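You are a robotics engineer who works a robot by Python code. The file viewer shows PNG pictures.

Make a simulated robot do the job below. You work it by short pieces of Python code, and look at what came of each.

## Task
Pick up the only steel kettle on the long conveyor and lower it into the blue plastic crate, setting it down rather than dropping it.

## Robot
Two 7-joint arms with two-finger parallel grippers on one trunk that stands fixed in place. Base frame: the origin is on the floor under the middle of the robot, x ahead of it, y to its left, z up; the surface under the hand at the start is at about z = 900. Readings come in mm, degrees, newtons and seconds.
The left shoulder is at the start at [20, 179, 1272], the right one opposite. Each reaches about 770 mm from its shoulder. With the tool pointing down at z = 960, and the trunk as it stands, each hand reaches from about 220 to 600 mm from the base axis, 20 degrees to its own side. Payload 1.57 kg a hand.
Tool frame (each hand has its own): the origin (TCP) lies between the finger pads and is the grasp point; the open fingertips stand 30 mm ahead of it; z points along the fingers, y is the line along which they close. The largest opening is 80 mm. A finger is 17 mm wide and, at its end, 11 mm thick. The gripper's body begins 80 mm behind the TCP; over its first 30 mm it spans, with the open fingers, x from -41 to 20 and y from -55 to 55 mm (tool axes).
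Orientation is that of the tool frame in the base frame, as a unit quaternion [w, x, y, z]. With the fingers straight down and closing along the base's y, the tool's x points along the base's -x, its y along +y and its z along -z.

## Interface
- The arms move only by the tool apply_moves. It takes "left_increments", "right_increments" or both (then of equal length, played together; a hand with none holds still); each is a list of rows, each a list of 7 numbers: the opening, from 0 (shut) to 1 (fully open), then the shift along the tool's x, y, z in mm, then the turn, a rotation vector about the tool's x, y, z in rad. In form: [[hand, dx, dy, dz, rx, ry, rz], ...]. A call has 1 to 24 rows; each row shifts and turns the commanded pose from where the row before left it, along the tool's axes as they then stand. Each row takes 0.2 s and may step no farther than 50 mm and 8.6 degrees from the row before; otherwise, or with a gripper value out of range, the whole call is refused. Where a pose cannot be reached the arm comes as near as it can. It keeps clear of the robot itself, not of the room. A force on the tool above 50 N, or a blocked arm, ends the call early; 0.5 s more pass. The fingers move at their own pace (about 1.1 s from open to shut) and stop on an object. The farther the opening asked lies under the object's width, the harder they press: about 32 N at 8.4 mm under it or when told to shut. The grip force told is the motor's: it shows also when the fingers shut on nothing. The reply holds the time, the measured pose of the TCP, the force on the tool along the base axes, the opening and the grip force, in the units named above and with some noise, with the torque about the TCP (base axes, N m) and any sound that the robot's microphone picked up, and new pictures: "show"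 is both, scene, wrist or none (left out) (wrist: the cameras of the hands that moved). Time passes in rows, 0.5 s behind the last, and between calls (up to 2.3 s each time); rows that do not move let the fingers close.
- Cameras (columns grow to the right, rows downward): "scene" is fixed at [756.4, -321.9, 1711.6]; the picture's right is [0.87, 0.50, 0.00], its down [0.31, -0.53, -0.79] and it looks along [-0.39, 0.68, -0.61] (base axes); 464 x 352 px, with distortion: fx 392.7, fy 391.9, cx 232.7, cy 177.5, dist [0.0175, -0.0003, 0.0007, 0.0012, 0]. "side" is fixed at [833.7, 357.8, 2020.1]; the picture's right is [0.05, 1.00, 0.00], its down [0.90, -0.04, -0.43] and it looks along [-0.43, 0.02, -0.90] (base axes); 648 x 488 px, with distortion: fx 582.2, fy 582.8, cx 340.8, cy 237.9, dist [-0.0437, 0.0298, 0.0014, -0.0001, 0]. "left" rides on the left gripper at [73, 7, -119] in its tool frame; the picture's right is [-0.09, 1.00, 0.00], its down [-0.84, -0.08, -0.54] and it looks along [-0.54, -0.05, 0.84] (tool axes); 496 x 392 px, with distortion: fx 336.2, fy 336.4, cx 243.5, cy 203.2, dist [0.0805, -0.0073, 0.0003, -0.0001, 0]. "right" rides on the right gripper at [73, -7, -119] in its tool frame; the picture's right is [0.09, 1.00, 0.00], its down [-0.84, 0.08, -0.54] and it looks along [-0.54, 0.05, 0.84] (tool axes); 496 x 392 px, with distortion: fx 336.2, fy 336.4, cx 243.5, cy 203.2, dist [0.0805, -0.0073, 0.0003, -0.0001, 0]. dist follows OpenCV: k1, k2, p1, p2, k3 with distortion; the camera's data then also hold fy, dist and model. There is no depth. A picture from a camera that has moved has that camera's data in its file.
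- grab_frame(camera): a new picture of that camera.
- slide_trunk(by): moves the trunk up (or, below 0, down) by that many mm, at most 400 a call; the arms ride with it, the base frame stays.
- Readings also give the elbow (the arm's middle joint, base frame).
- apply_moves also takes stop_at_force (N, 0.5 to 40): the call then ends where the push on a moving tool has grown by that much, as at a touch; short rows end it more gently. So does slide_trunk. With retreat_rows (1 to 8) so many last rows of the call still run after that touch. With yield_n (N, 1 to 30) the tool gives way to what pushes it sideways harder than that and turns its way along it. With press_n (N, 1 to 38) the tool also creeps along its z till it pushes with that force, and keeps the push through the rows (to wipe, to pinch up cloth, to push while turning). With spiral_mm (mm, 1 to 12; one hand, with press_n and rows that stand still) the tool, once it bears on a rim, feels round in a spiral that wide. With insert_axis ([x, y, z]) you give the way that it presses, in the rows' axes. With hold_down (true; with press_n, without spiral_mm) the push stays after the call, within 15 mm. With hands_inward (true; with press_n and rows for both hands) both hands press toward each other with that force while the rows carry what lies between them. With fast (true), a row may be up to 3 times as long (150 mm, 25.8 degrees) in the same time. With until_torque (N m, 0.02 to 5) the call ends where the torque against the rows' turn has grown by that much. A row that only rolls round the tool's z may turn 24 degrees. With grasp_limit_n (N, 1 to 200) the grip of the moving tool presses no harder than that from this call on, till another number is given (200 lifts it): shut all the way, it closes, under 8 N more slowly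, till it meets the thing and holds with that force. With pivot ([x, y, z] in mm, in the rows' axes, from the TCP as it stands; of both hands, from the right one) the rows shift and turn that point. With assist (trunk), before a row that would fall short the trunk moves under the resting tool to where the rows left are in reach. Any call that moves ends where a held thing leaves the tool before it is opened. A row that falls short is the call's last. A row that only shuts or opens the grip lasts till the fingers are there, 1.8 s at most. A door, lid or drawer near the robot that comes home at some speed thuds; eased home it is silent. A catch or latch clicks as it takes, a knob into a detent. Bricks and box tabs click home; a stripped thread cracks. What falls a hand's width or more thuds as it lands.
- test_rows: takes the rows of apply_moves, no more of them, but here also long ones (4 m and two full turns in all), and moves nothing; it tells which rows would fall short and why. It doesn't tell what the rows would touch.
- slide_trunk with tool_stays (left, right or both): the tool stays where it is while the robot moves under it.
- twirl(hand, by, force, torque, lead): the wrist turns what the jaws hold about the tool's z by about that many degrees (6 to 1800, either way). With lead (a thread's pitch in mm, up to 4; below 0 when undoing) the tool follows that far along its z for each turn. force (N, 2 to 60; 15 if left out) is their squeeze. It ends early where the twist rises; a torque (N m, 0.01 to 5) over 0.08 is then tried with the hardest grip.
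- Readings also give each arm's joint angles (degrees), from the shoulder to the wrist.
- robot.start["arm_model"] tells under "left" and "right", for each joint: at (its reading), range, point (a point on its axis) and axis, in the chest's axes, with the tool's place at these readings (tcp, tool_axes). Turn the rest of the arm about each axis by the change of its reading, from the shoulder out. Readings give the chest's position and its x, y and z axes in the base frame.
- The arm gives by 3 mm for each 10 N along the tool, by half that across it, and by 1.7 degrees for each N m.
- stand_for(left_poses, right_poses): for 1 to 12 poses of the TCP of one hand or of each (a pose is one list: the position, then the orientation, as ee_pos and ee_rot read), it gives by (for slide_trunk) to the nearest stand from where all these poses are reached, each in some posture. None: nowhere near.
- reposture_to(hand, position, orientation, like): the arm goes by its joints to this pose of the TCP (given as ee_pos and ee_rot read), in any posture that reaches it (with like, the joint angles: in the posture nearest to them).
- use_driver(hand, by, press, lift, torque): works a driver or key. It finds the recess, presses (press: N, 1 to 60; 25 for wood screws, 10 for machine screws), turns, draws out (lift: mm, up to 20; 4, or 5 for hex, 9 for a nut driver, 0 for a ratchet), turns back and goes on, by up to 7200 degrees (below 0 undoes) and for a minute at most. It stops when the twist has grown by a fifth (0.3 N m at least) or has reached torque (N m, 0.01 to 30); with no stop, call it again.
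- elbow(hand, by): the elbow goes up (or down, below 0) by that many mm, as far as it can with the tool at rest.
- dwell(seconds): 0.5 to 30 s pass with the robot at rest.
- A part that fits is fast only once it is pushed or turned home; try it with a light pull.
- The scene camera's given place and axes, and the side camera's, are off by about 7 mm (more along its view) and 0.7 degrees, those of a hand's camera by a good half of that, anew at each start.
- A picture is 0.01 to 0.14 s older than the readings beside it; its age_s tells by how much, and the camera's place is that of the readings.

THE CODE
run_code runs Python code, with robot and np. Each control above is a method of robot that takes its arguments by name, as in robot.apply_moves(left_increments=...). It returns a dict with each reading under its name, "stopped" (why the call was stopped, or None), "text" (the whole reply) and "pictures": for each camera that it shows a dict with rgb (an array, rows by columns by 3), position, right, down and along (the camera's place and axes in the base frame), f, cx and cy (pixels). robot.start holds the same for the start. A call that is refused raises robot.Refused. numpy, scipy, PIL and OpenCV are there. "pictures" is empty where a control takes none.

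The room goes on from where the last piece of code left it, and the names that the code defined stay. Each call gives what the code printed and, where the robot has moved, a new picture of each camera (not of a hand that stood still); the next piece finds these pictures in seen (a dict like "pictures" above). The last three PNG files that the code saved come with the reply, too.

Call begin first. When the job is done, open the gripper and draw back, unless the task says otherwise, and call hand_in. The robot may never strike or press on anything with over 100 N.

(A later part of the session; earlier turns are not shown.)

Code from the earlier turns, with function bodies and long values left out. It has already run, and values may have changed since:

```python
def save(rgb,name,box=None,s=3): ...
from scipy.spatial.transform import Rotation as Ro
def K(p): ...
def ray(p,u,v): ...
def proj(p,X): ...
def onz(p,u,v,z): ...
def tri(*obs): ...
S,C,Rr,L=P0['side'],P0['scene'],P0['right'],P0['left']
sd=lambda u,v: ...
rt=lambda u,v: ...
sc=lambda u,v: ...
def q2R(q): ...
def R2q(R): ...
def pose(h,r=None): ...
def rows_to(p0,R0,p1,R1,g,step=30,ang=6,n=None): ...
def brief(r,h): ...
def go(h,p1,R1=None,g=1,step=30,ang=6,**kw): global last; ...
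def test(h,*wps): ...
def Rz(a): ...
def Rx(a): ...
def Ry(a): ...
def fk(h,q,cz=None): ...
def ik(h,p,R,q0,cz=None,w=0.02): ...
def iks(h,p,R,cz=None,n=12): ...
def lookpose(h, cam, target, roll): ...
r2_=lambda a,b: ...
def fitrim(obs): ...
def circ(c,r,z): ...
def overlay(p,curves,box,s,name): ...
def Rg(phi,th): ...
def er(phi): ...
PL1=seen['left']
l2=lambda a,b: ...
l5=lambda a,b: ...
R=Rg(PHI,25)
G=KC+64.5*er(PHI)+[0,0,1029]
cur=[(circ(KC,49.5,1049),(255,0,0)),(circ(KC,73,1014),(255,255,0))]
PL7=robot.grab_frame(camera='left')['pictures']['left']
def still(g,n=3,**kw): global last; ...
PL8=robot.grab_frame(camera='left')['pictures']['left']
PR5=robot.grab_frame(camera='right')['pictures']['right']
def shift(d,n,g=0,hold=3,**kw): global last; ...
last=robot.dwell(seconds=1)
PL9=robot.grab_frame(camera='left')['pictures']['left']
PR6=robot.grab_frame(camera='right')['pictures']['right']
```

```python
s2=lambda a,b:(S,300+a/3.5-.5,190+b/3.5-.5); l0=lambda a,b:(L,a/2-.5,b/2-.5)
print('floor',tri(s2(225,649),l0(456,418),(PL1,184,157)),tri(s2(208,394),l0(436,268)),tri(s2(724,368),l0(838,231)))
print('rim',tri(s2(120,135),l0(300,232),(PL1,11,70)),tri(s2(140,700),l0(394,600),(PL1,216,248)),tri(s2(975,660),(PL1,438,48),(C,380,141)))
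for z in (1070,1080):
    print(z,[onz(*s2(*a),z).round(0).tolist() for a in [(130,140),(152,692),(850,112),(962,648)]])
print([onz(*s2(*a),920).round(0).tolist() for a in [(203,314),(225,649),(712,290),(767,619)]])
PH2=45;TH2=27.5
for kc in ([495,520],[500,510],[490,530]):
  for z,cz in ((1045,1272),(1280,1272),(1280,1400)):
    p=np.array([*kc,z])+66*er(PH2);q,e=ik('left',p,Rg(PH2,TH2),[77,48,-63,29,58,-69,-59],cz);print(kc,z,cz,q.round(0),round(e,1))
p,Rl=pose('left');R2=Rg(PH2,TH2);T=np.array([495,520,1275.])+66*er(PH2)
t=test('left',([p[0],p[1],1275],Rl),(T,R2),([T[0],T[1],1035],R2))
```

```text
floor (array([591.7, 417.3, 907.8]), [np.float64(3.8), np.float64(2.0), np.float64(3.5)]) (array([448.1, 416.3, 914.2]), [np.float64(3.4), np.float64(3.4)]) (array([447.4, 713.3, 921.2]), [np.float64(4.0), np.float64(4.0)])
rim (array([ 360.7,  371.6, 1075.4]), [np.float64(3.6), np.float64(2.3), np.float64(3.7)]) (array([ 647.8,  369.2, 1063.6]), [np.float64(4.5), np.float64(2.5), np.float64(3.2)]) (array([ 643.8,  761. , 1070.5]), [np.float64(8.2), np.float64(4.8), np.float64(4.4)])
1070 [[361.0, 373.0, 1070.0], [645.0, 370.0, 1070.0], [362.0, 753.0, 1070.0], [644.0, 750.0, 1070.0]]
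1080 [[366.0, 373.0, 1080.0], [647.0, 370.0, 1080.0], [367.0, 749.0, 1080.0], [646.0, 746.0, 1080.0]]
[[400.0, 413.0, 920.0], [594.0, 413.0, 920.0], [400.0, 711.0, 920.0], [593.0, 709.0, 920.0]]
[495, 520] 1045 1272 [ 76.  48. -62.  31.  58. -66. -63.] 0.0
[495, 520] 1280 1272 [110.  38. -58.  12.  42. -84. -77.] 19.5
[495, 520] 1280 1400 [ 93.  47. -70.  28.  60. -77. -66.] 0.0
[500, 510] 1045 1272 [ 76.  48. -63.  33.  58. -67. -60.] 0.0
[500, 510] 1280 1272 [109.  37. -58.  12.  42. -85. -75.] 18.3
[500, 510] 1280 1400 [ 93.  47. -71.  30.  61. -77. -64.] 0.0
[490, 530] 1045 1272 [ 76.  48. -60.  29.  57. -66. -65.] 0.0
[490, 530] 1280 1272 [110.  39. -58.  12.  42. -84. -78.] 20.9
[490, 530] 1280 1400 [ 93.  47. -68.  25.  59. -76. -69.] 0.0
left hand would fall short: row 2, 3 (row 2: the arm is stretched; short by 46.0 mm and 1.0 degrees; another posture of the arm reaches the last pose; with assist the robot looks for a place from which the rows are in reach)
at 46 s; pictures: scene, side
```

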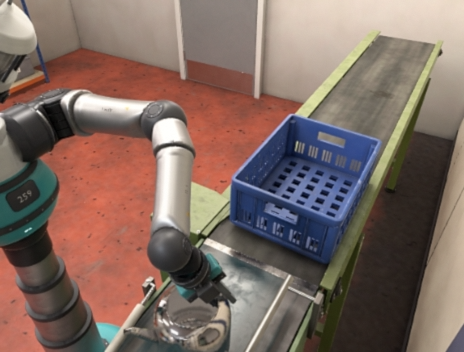

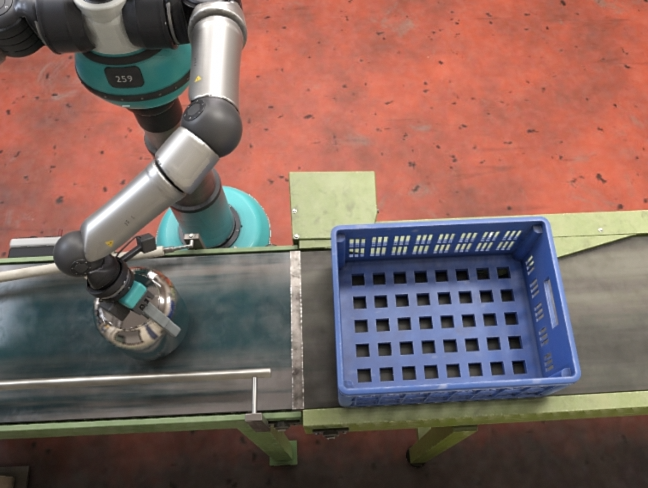

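```python
last=robot.slide_trunk(by=205);brief(last,'left')
p,Rl=pose('left');T=np.array([497,515,p[2]])+66*er(PH2)
t=test('left',(T,R2))
PL10=robot.grab_frame(camera='left')['pictures']['left']
```

```text
left t 48.9 stop None pos [513.1, 68.8, 1253.9] rot [0.061, 0.275, 0.936, 0.209] F [0.7, -0.2, -3.6] Fm None M [0.22, -0.14, 0.03] w 14.6 gf 32.2 elb [307.5, 199.2, 1525.1] J [102.7, 8.7, -117.0, 73.7, 87.4, -82.5, 31.0] chest z 1474.0
every row is in reach
at 49 s; pictures: scene, right, left, side
```

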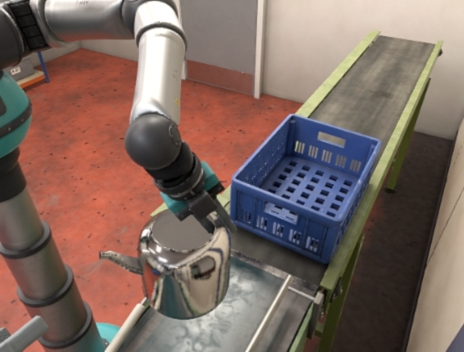

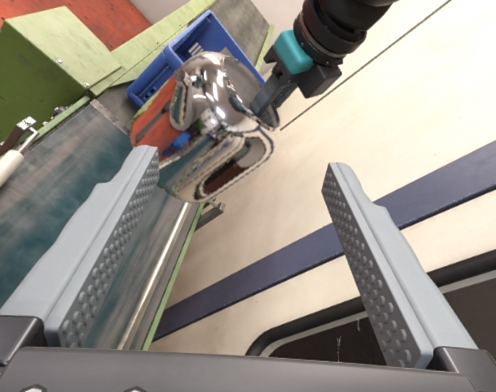

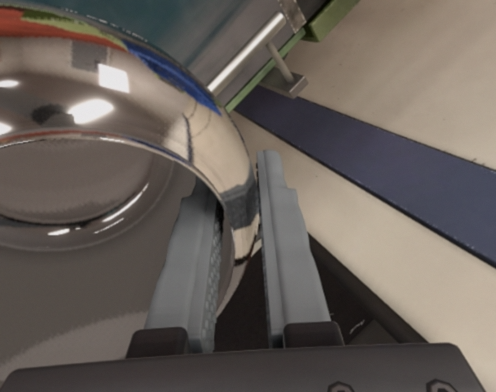

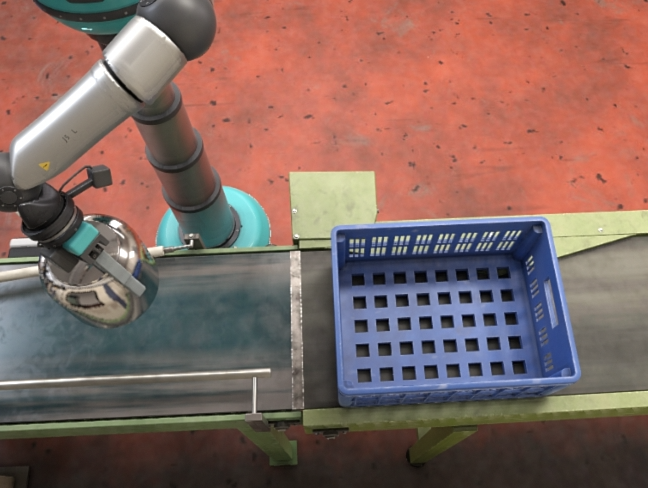

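```python
def eased(h,p1,R1,g,n):
    p0,R0=pose(h);rv=Ro.from_matrix(R0.T@R1).as_rotvec();s=(1-np.cos(np.linspace(0,np.pi,n+1)))/2;rows=[]
    for a,b in zip(s[:-1],s[1:]):
        Ra=R0@Ro.from_rotvec(rv*a).as_matrix()
        rows.append([float(g),*map(float,Ra.T@(np.array(p1)-p0)*(b-a)),*map(float,rv*(b-a))])
    return rows
last=robot.apply_moves(left_increments=eased('left',T,R2,0,24));brief(last,'left')
last=robot.dwell(seconds=.8);brief(last,'left');print(T)
```

```text
left t 55.0 stop None pos [546.5, 562.2, 1254.1] rot [0.09, 0.372, 0.897, 0.22] F [-1.0, -0.4, -4.2] Fm None M [0.17, -0.16, -0.02] w 14.6 gf 32.2 elb [234.2, 377.8, 1472.0] J [90.7, 47.9, -108.4, 29.4, 92.2, -57.5, -59.9] chest z 1477.1
  > left joints allow a turn about the tool's z of: [110.0, -230.0]
left t 55.8 stop None pos [546.5, 562.4, 1254.6] rot [0.09, 0.372, 0.897, 0.219] F [0.1, 0.1, -3.4] Fm [-0.24, 0.07, -3.82] M [0.18, -0.18, 0.01] w 14.6 gf 32.3 elb [236.5, 372.6, 1472.7] J [90.6, 47.7, -108.2, 28.8, 92.5, -57.5, -60.3] chest z 1477.1
[ 543.66904756  561.66904756 1253.9       ]
at 56 s; pictures: scene, left, side
```

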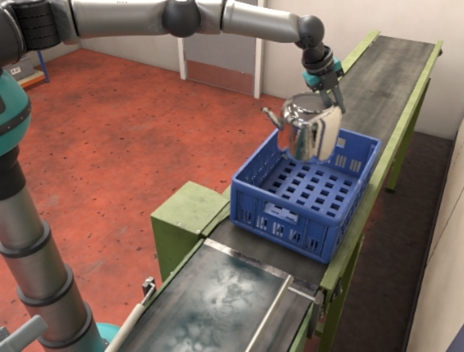

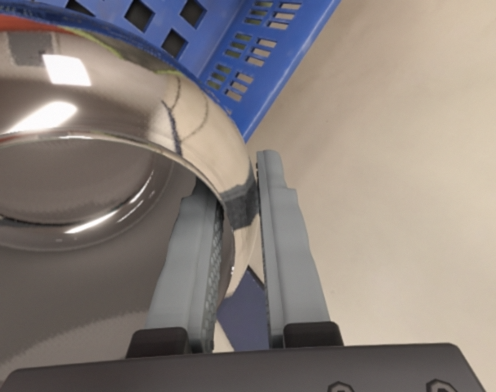

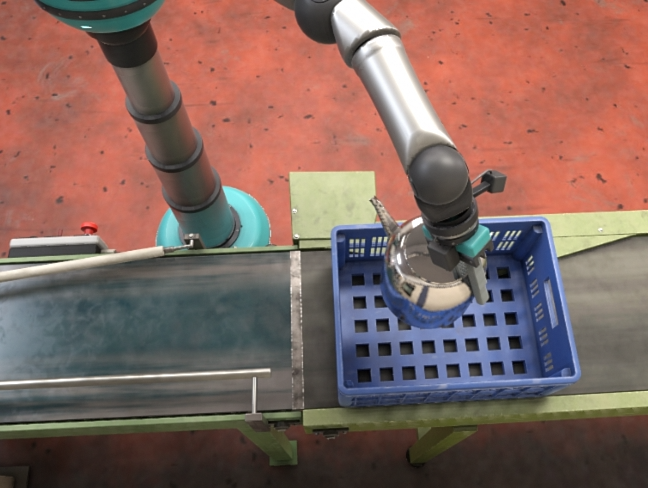

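```python
X,e=tri((seen['side'],374,198),(seen['scene'],264,109));print('spout',X,e)
if X[0]>392 and X[1]>402:
    last=robot.slide_trunk(by=-170,stop_at_force=4);brief(last,'left')
    save(robot.grab_frame(camera='side')['pictures']['side']['rgb'],'a.png',(300,170,620,440),3.3)
```

```text
spout [ 411.9  426.9 1274.4] [np.float64(1.5), np.float64(1.5)]
left t 66.9 stop None pos [545.6, 563.2, 1084.5] rot [0.09, 0.372, 0.897, 0.22] F [0.3, -0.4, -3.0] Fm None M [0.17, -0.2, -0.02] w 14.6 gf 32.1 elb [236.8, 375.6, 1306.4] J [91.8, 47.4, -112.8, 29.0, 96.0, -56.5, -60.3] chest z 1308.8
at 67 s; pictures: scene, right, left, side, a.png
```

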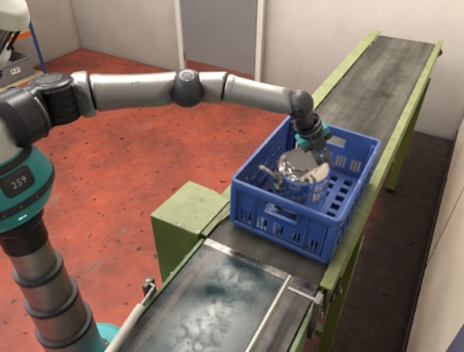

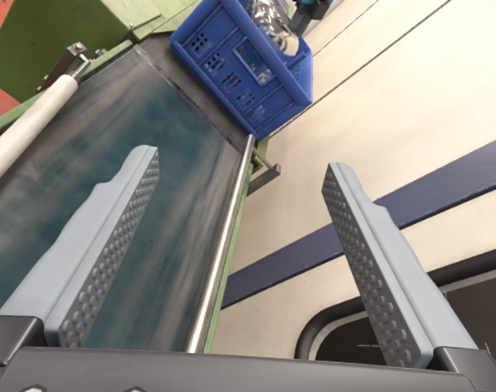

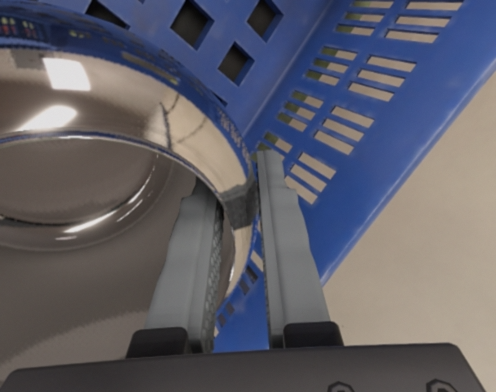

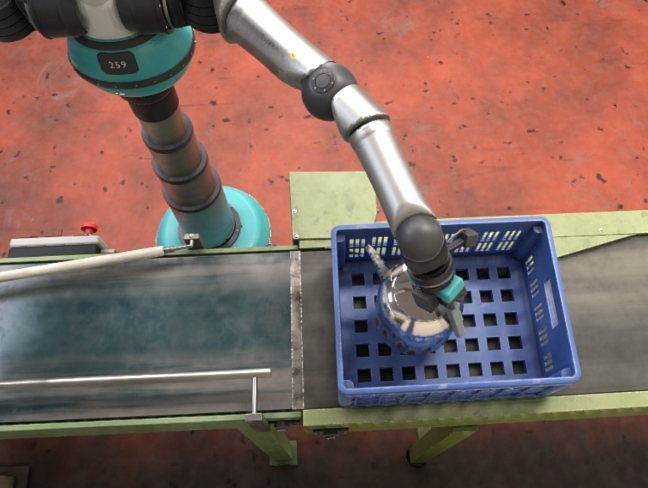

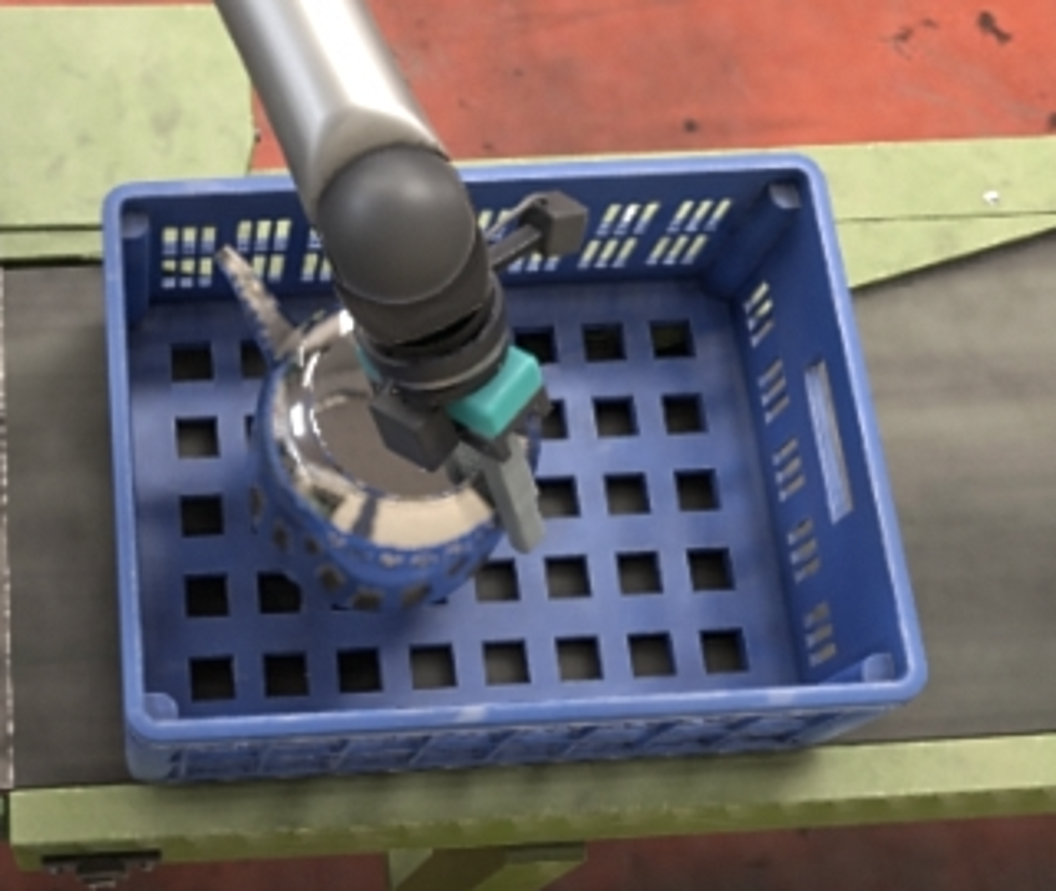

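```python
shift([0,0,-30],10,hold=0,stop_at_force=3)
if not last['stopped']: shift([0,0,-24],24,hold=0,stop_at_force=2.5)
last=robot.dwell(seconds=.8);brief(last,'left')
```

```text
left t 69.5 stop None pos [546.4, 562.1, 1053.0] rot [0.09, 0.372, 0.897, 0.219] F [0.1, 0.0, -4.3] Fm None M [0.22, -0.18, 0.03] w 14.6 gf 32.1 elb [243.3, 366.3, 1282.8] J [86.5, 45.4, -110.6, 24.9, 97.2, -53.5, -61.9] chest z 1308.8
  > left joints allow a turn about the tool's z of: [110.0, -230.0]
left t 71.5 stop stopped in row 7 (left hand): the force on the tool changed by as much as was asked; the commanded pose now lies on the row's line, as far along as the tool got pos [545.9, 563.2, 1048.9] rot [0.09, 0.372, 0.897, 0.22] F [-0.5, 0.1, -3.5] Fm None M [0.19, -0.17, 0.03] w 14.6 gf 32.1 elb [246.5, 364.9, 1280.8] J [85.5, 44.7, -109.9, 23.1, 97.6, -53.3, -62.9] chest z 1308.8
  > left joints allow a turn about the tool's z of: [110.0, -230.0]
  > stopped in row 7 (left hand): the force on the tool changed by as much as was asked; the commanded pose now lies on the row's line, as far along as the tool got
left t 72.3 stop None pos [545.9, 563.5, 1049.2] rot [0.09, 0.372, 0.897, 0.22] F [0.3, 0.1, -3.0] Fm [-0.23, -0.36, -4.09] M [0.17, -0.2, 0.02] w 14.6 gf 32.0 elb [246.5, 364.9, 1280.8] J [85.5, 44.7, -109.9, 23.1, 97.7, -53.3, -63.0] chest z 1308.8
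at 72 s; pictures: scene, left, side
```

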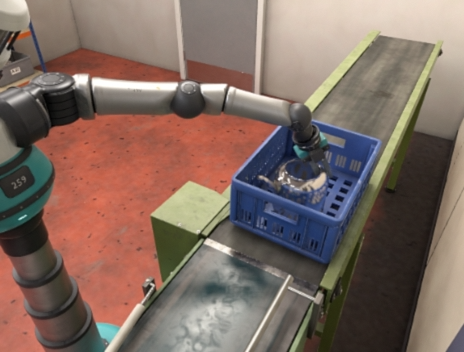

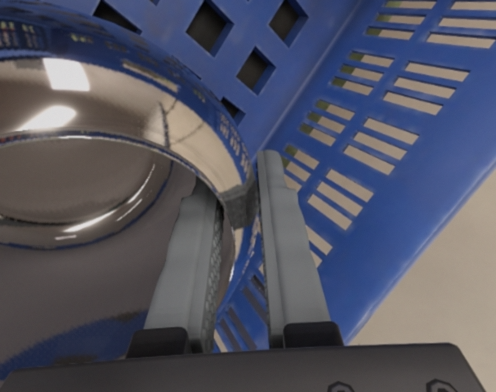

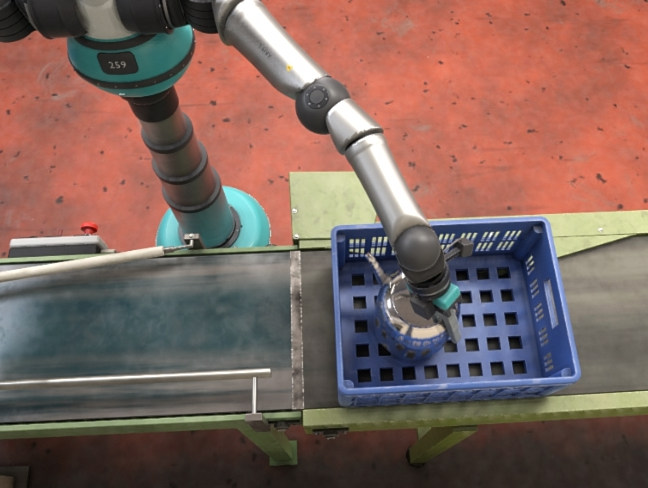

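```python
shift([0,0,-20],20,hold=0,stop_at_force=4)
last=robot.dwell(seconds=.8);brief(last,'left')
```

```text
left t 73.6 stop stopped in row 4 (left hand): the force on the tool changed by as much as was asked; the commanded pose now lies on the row's line, as far along as the tool got pos [545.6, 562.7, 1048.6] rot [0.09, 0.372, 0.897, 0.219] F [0.2, -0.5, -2.9] Fm None M [0.06, -0.1, 0.04] w 14.6 gf 32.0 elb [242.1, 364.6, 1280.7] J [85.4, 44.6, -109.7, 22.9, 97.6, -53.4, -63.0] chest z 1308.8
  > left joints allow a turn about the tool's z of: [110.0, -230.0]
  > stopped in row 4 (left hand): the force on the tool changed by as much as was asked; the commanded pose now lies on the row's line, as far along as the tool got
left t 74.4 stop None pos [546.5, 562.4, 1047.5] rot [0.087, 0.373, 0.898, 0.218] F [-0.9, 0.2, -3.0] Fm [-0.32, 0.0, -2.44] M [0.18, -0.03, 0.01] w 14.6 gf 31.8 elb [247.1, 362.7, 1280.6] J [85.3, 44.3, -109.5, 22.3, 97.7, -53.6, -63.4] chest z 1308.8
at 74 s; pictures: scene, side
```

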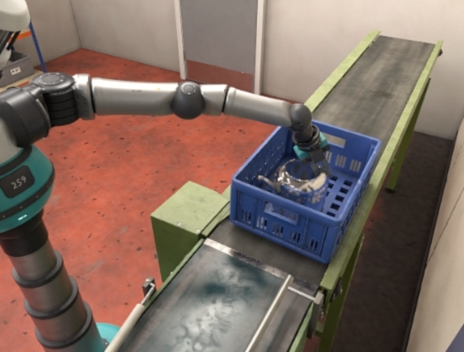

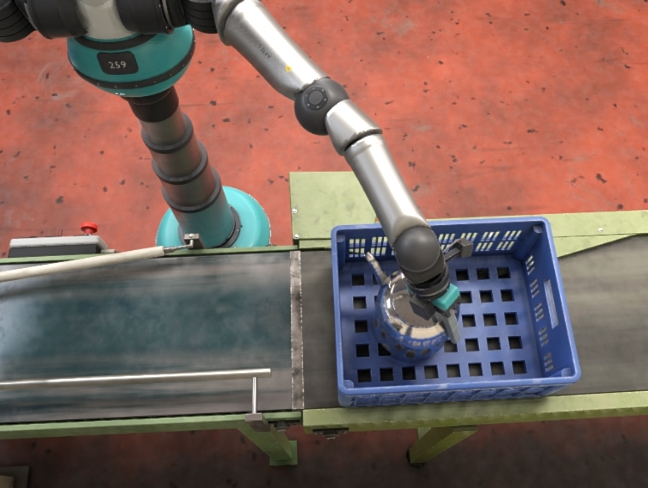

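```python
for i in range(6):
    shift([0,0,-1],1,hold=5)
    if last['left_mean force'][2]>-0.4: break
PL11=robot.grab_frame(camera='left')['pictures']['left'];save(np.hstack([PL10['rgb'],PL11['rgb']]),'a.png',None,1.4)
```

```text
left t 75.6 stop None pos [546.3, 562.3, 1047.4] rot [0.087, 0.373, 0.898, 0.218] F [0.9, 0.0, 0.1] Fm [1.17, 0.67, -0.46] M [0.18, -0.01, -0.02] w 14.6 gf 32.0 elb [247.1, 362.7, 1280.6] J [85.3, 44.3, -109.5, 22.4, 97.7, -53.6, -63.4] chest z 1308.8
  > left joints allow a turn about the tool's z of: [110.0, -230.0]
left t 76.9 stop None pos [545.3, 560.5, 1047.7] rot [0.086, 0.373, 0.898, 0.218] F [1.5, 0.0, 1.4] Fm [1.41, 0.59, 1.42] M [0.14, 0.13, -0.01] w 14.6 gf 32.0 elb [247.1, 362.7, 1280.6] J [85.3, 44.4, -109.6, 22.5, 97.6, -53.8, -63.3] chest z 1308.8
  > left joints allow a turn about the tool's z of: [110.0, -230.0]
at 77 s; pictures: scene, side, a.png
```

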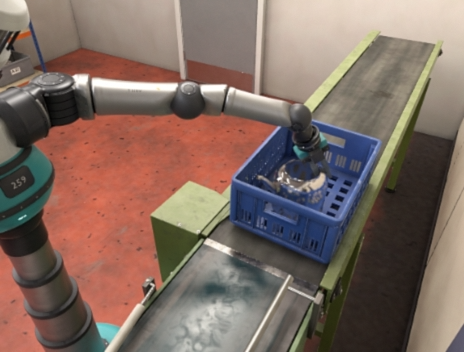

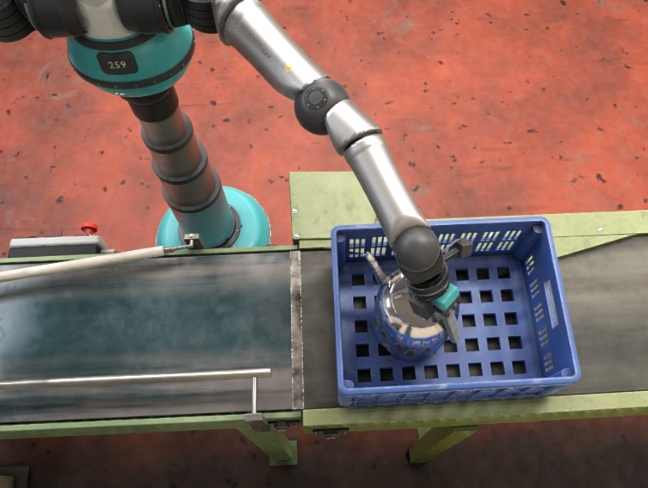

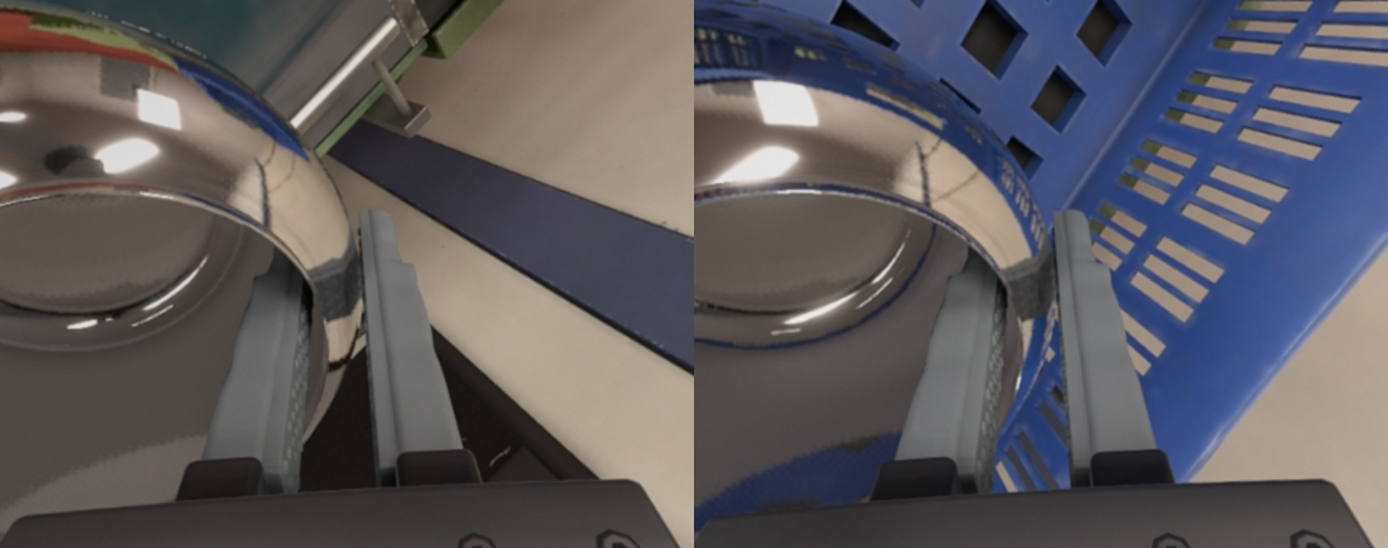

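```python
def cop():
    Fs=[];Ms=[]
    global last
    for i in range(4):
        last=robot.dwell(seconds=.5);Fs.append(last['left_mean force']);Ms.append(last['left_moment'])
    N=np.mean(Fs,0)-[0,0,-3.75];M=np.mean(Ms,0)-[.18,-.18,0];rz=-.13
    c=np.array([(rz*N[0]-M[1])/N[2],(M[0]+rz*N[1])/N[2]])*1000+66*er(PH2)[:2]
    print('N',N.round(1),'cop from centre',c.round(0),last['left_ee_pos'],last['left_ee_rot']);return N,c
N,c=cop()
for i in range(3):
    if N[2]<2 or np.linalg.norm(c)<30 or c[0]>-15: break
    p,Rl=pose('left');d=-np.r_[c,0]/np.linalg.norm(c);w=np.cross([0,0,1],d)*np.radians(.9)
    piv=np.r_[-66*er(PH2)[:2]-58*d[:2],-130]
    sh=-np.cross(w,piv)
    last=robot.apply_moves(left_increments=[[0,*map(float,Rl.T@sh/4),*map(float,Rl.T@w/4)]]*4)
    N,c=cop()
```

```text
N [1.4 0.5 5.4] cop from centre [-47.  23.] [545.2, 560.5, 1047.7] [0.085, 0.373, 0.898, 0.216]
N [1.3 0.  5.4] cop from centre [-38.  49.] [546.0, 559.9, 1046.6] [0.077, 0.375, 0.898, 0.217]
N [ 0.6 -0.2  4. ] cop from centre [-19.  18.] [547.4, 559.1, 1046.2] [0.075, 0.375, 0.898, 0.219]
at 88 s; pictures: scene, side
```

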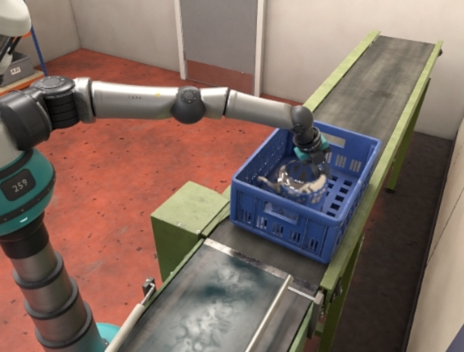

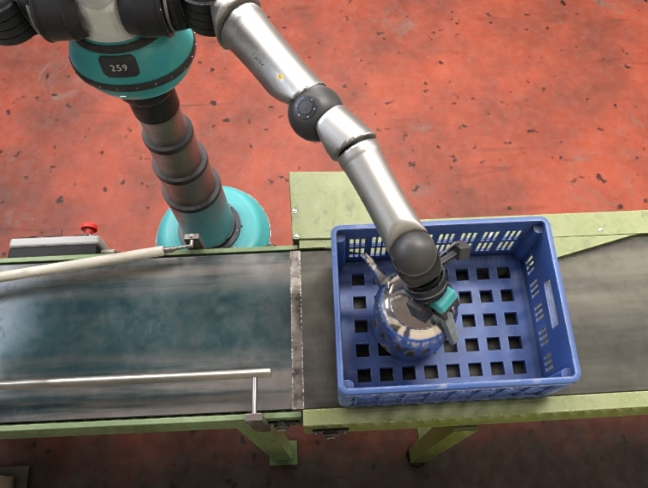

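```python
still([.08,.12,.16,.2,.24,.3,.4,.5,.6,.6,.6,.6])
```

```text
left t 90.6 stop None pos [547.2, 558.2, 1044.4] rot [0.075, 0.375, 0.896, 0.225] F [-0.2, -0.5, -0.1] Fm [0.01, 0.07, 0.09] M [0.02, 0.02, -0.01] w 48.0 gf 0.0 elb [251.0, 359.8, 1277.9] J [88.2, 42.8, -121.1, 22.8, 105.3, -52.8, -62.3] chest z 1301.7
  > left joints allow a turn about the tool's z of: [110.0, -240.0]
at 91 s; pictures: scene, left, side
```

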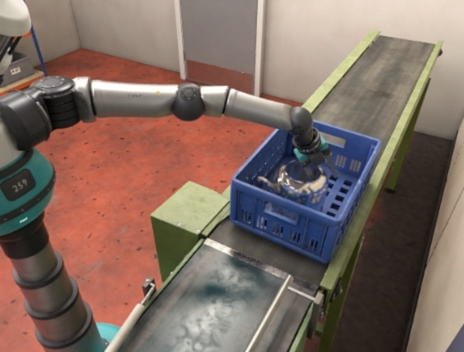

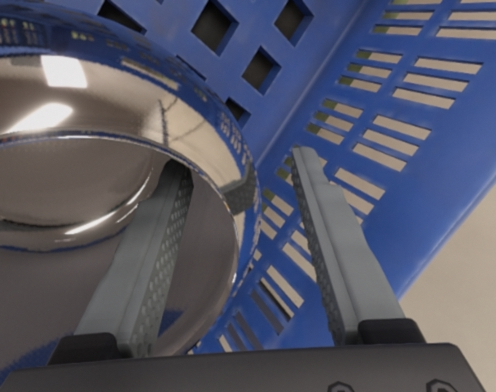

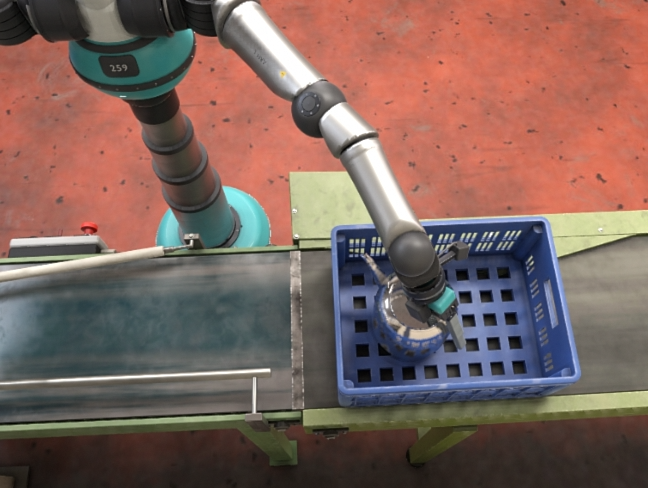

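```python
last=robot.apply_moves(left_increments=[[.6,0,0,-5,0,0,0]]*22,stop_at_force=5);brief(last,'left')
if not last['stopped']:
    p,Rl=pose('left');tgt=[370,450,1290];Rn=Rg(65,15)
    t=test('left',(p+[-20,-20,60],Rl),(tgt,Rn))
    go('left',p+[-20,-20,60],Rl,g=1,step=15)
    if 'every row' in t['text']: go('left',tgt,Rn,g=1,step=20)
    last=robot.dwell(seconds=3)
    Sf=robot.grab_frame(camera='side')['pictures']['side'];save(Sf['rgb'],'a.png',(300,190,620,440),3.5)
    save(robot.grab_frame(camera='scene')['pictures']['scene']['rgb'],'b.png',(200,90,410,280),5)
```

```text
left t 96.2 stop None pos [514.8, 521.5, 1142.4] rot [0.075, 0.375, 0.896, 0.225] F [0.1, 0.1, 0.1] Fm None M [-0.02, 0.02, 0.03] w 48.0 gf 0.1 elb [182.4, 417.6, 1347.5] J [110.7, 59.3, -119.9, 61.6, 83.2, -67.0, -41.2] chest z 1299.5
  > left joints allow a turn about the tool's z of: [130.0, -210.0]
every row is in reach
left t 97.5 stop None pos [492.8, 501.6, 1202.6] rot [0.075, 0.375, 0.896, 0.225] F [0.8, -0.4, -0.7] Fm None M [0.01, 0.0, 0.03] w 79.7 gf 0.0 elb [162.4, 430.0, 1372.6] J [118.4, 63.4, -116.9, 71.8, 79.4, -77.1, -37.7] chest z 1308.5
  > left joints allow a turn about the tool's z of: [130.0, -210.0]
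left t 99.5 stop None pos [372.0, 451.2, 1290.7] rot [0.03, 0.216, 0.968, 0.125] F [-0.6, 0.1, 0.3] Fm None M [-0.02, -0.01, -0.05] w 79.7 gf 0.1 elb [105.4, 448.2, 1381.4] J [137.7, 71.9, -113.0, 88.9, 88.3, -109.9, -14.0] chest z 1304.8
  > left joints allow a turn about the tool's z of: [150.0, -180.0]
at 102 s; pictures: scene, left, side, a.png, b.png
```

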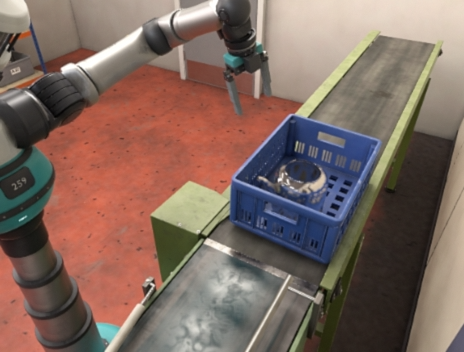

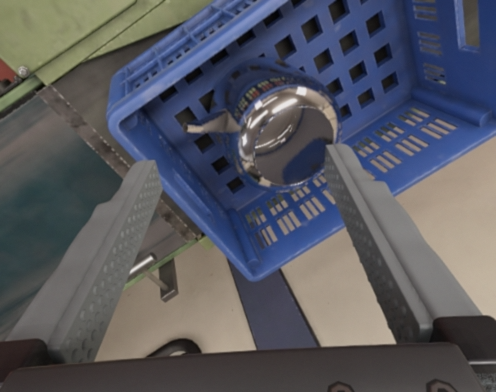

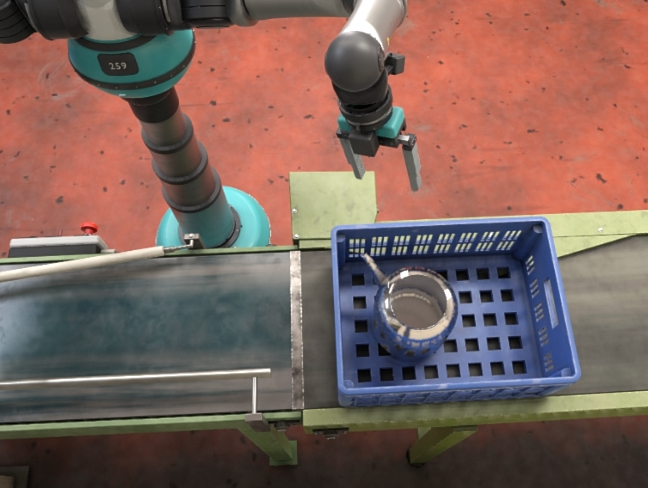

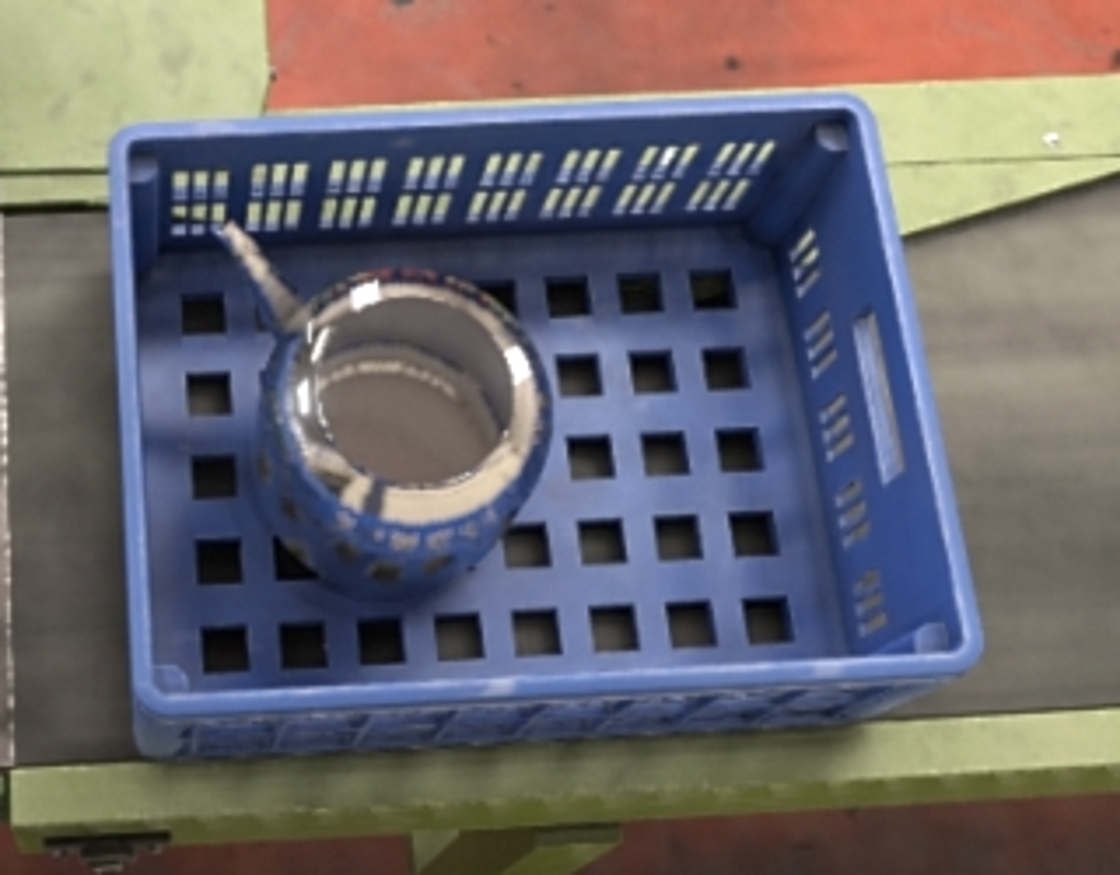

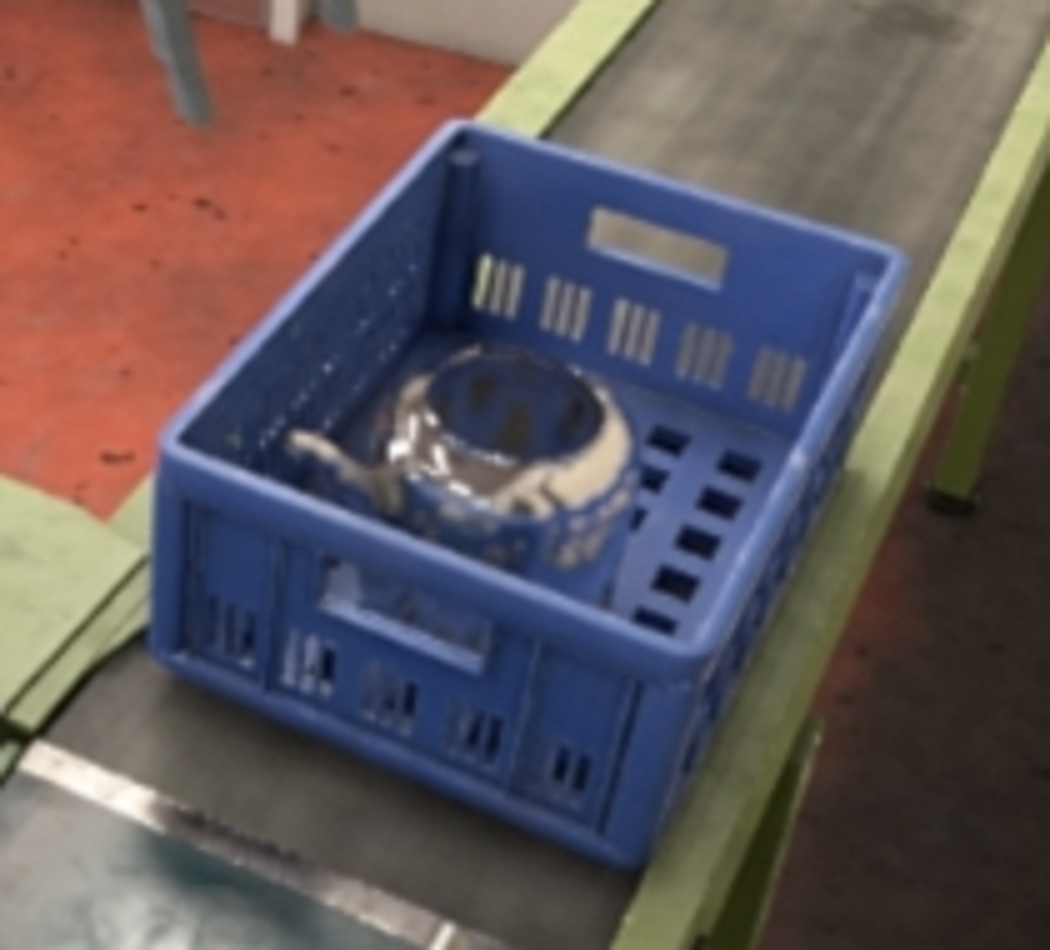

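Request:
hand_in()

```text
Handed in.
```

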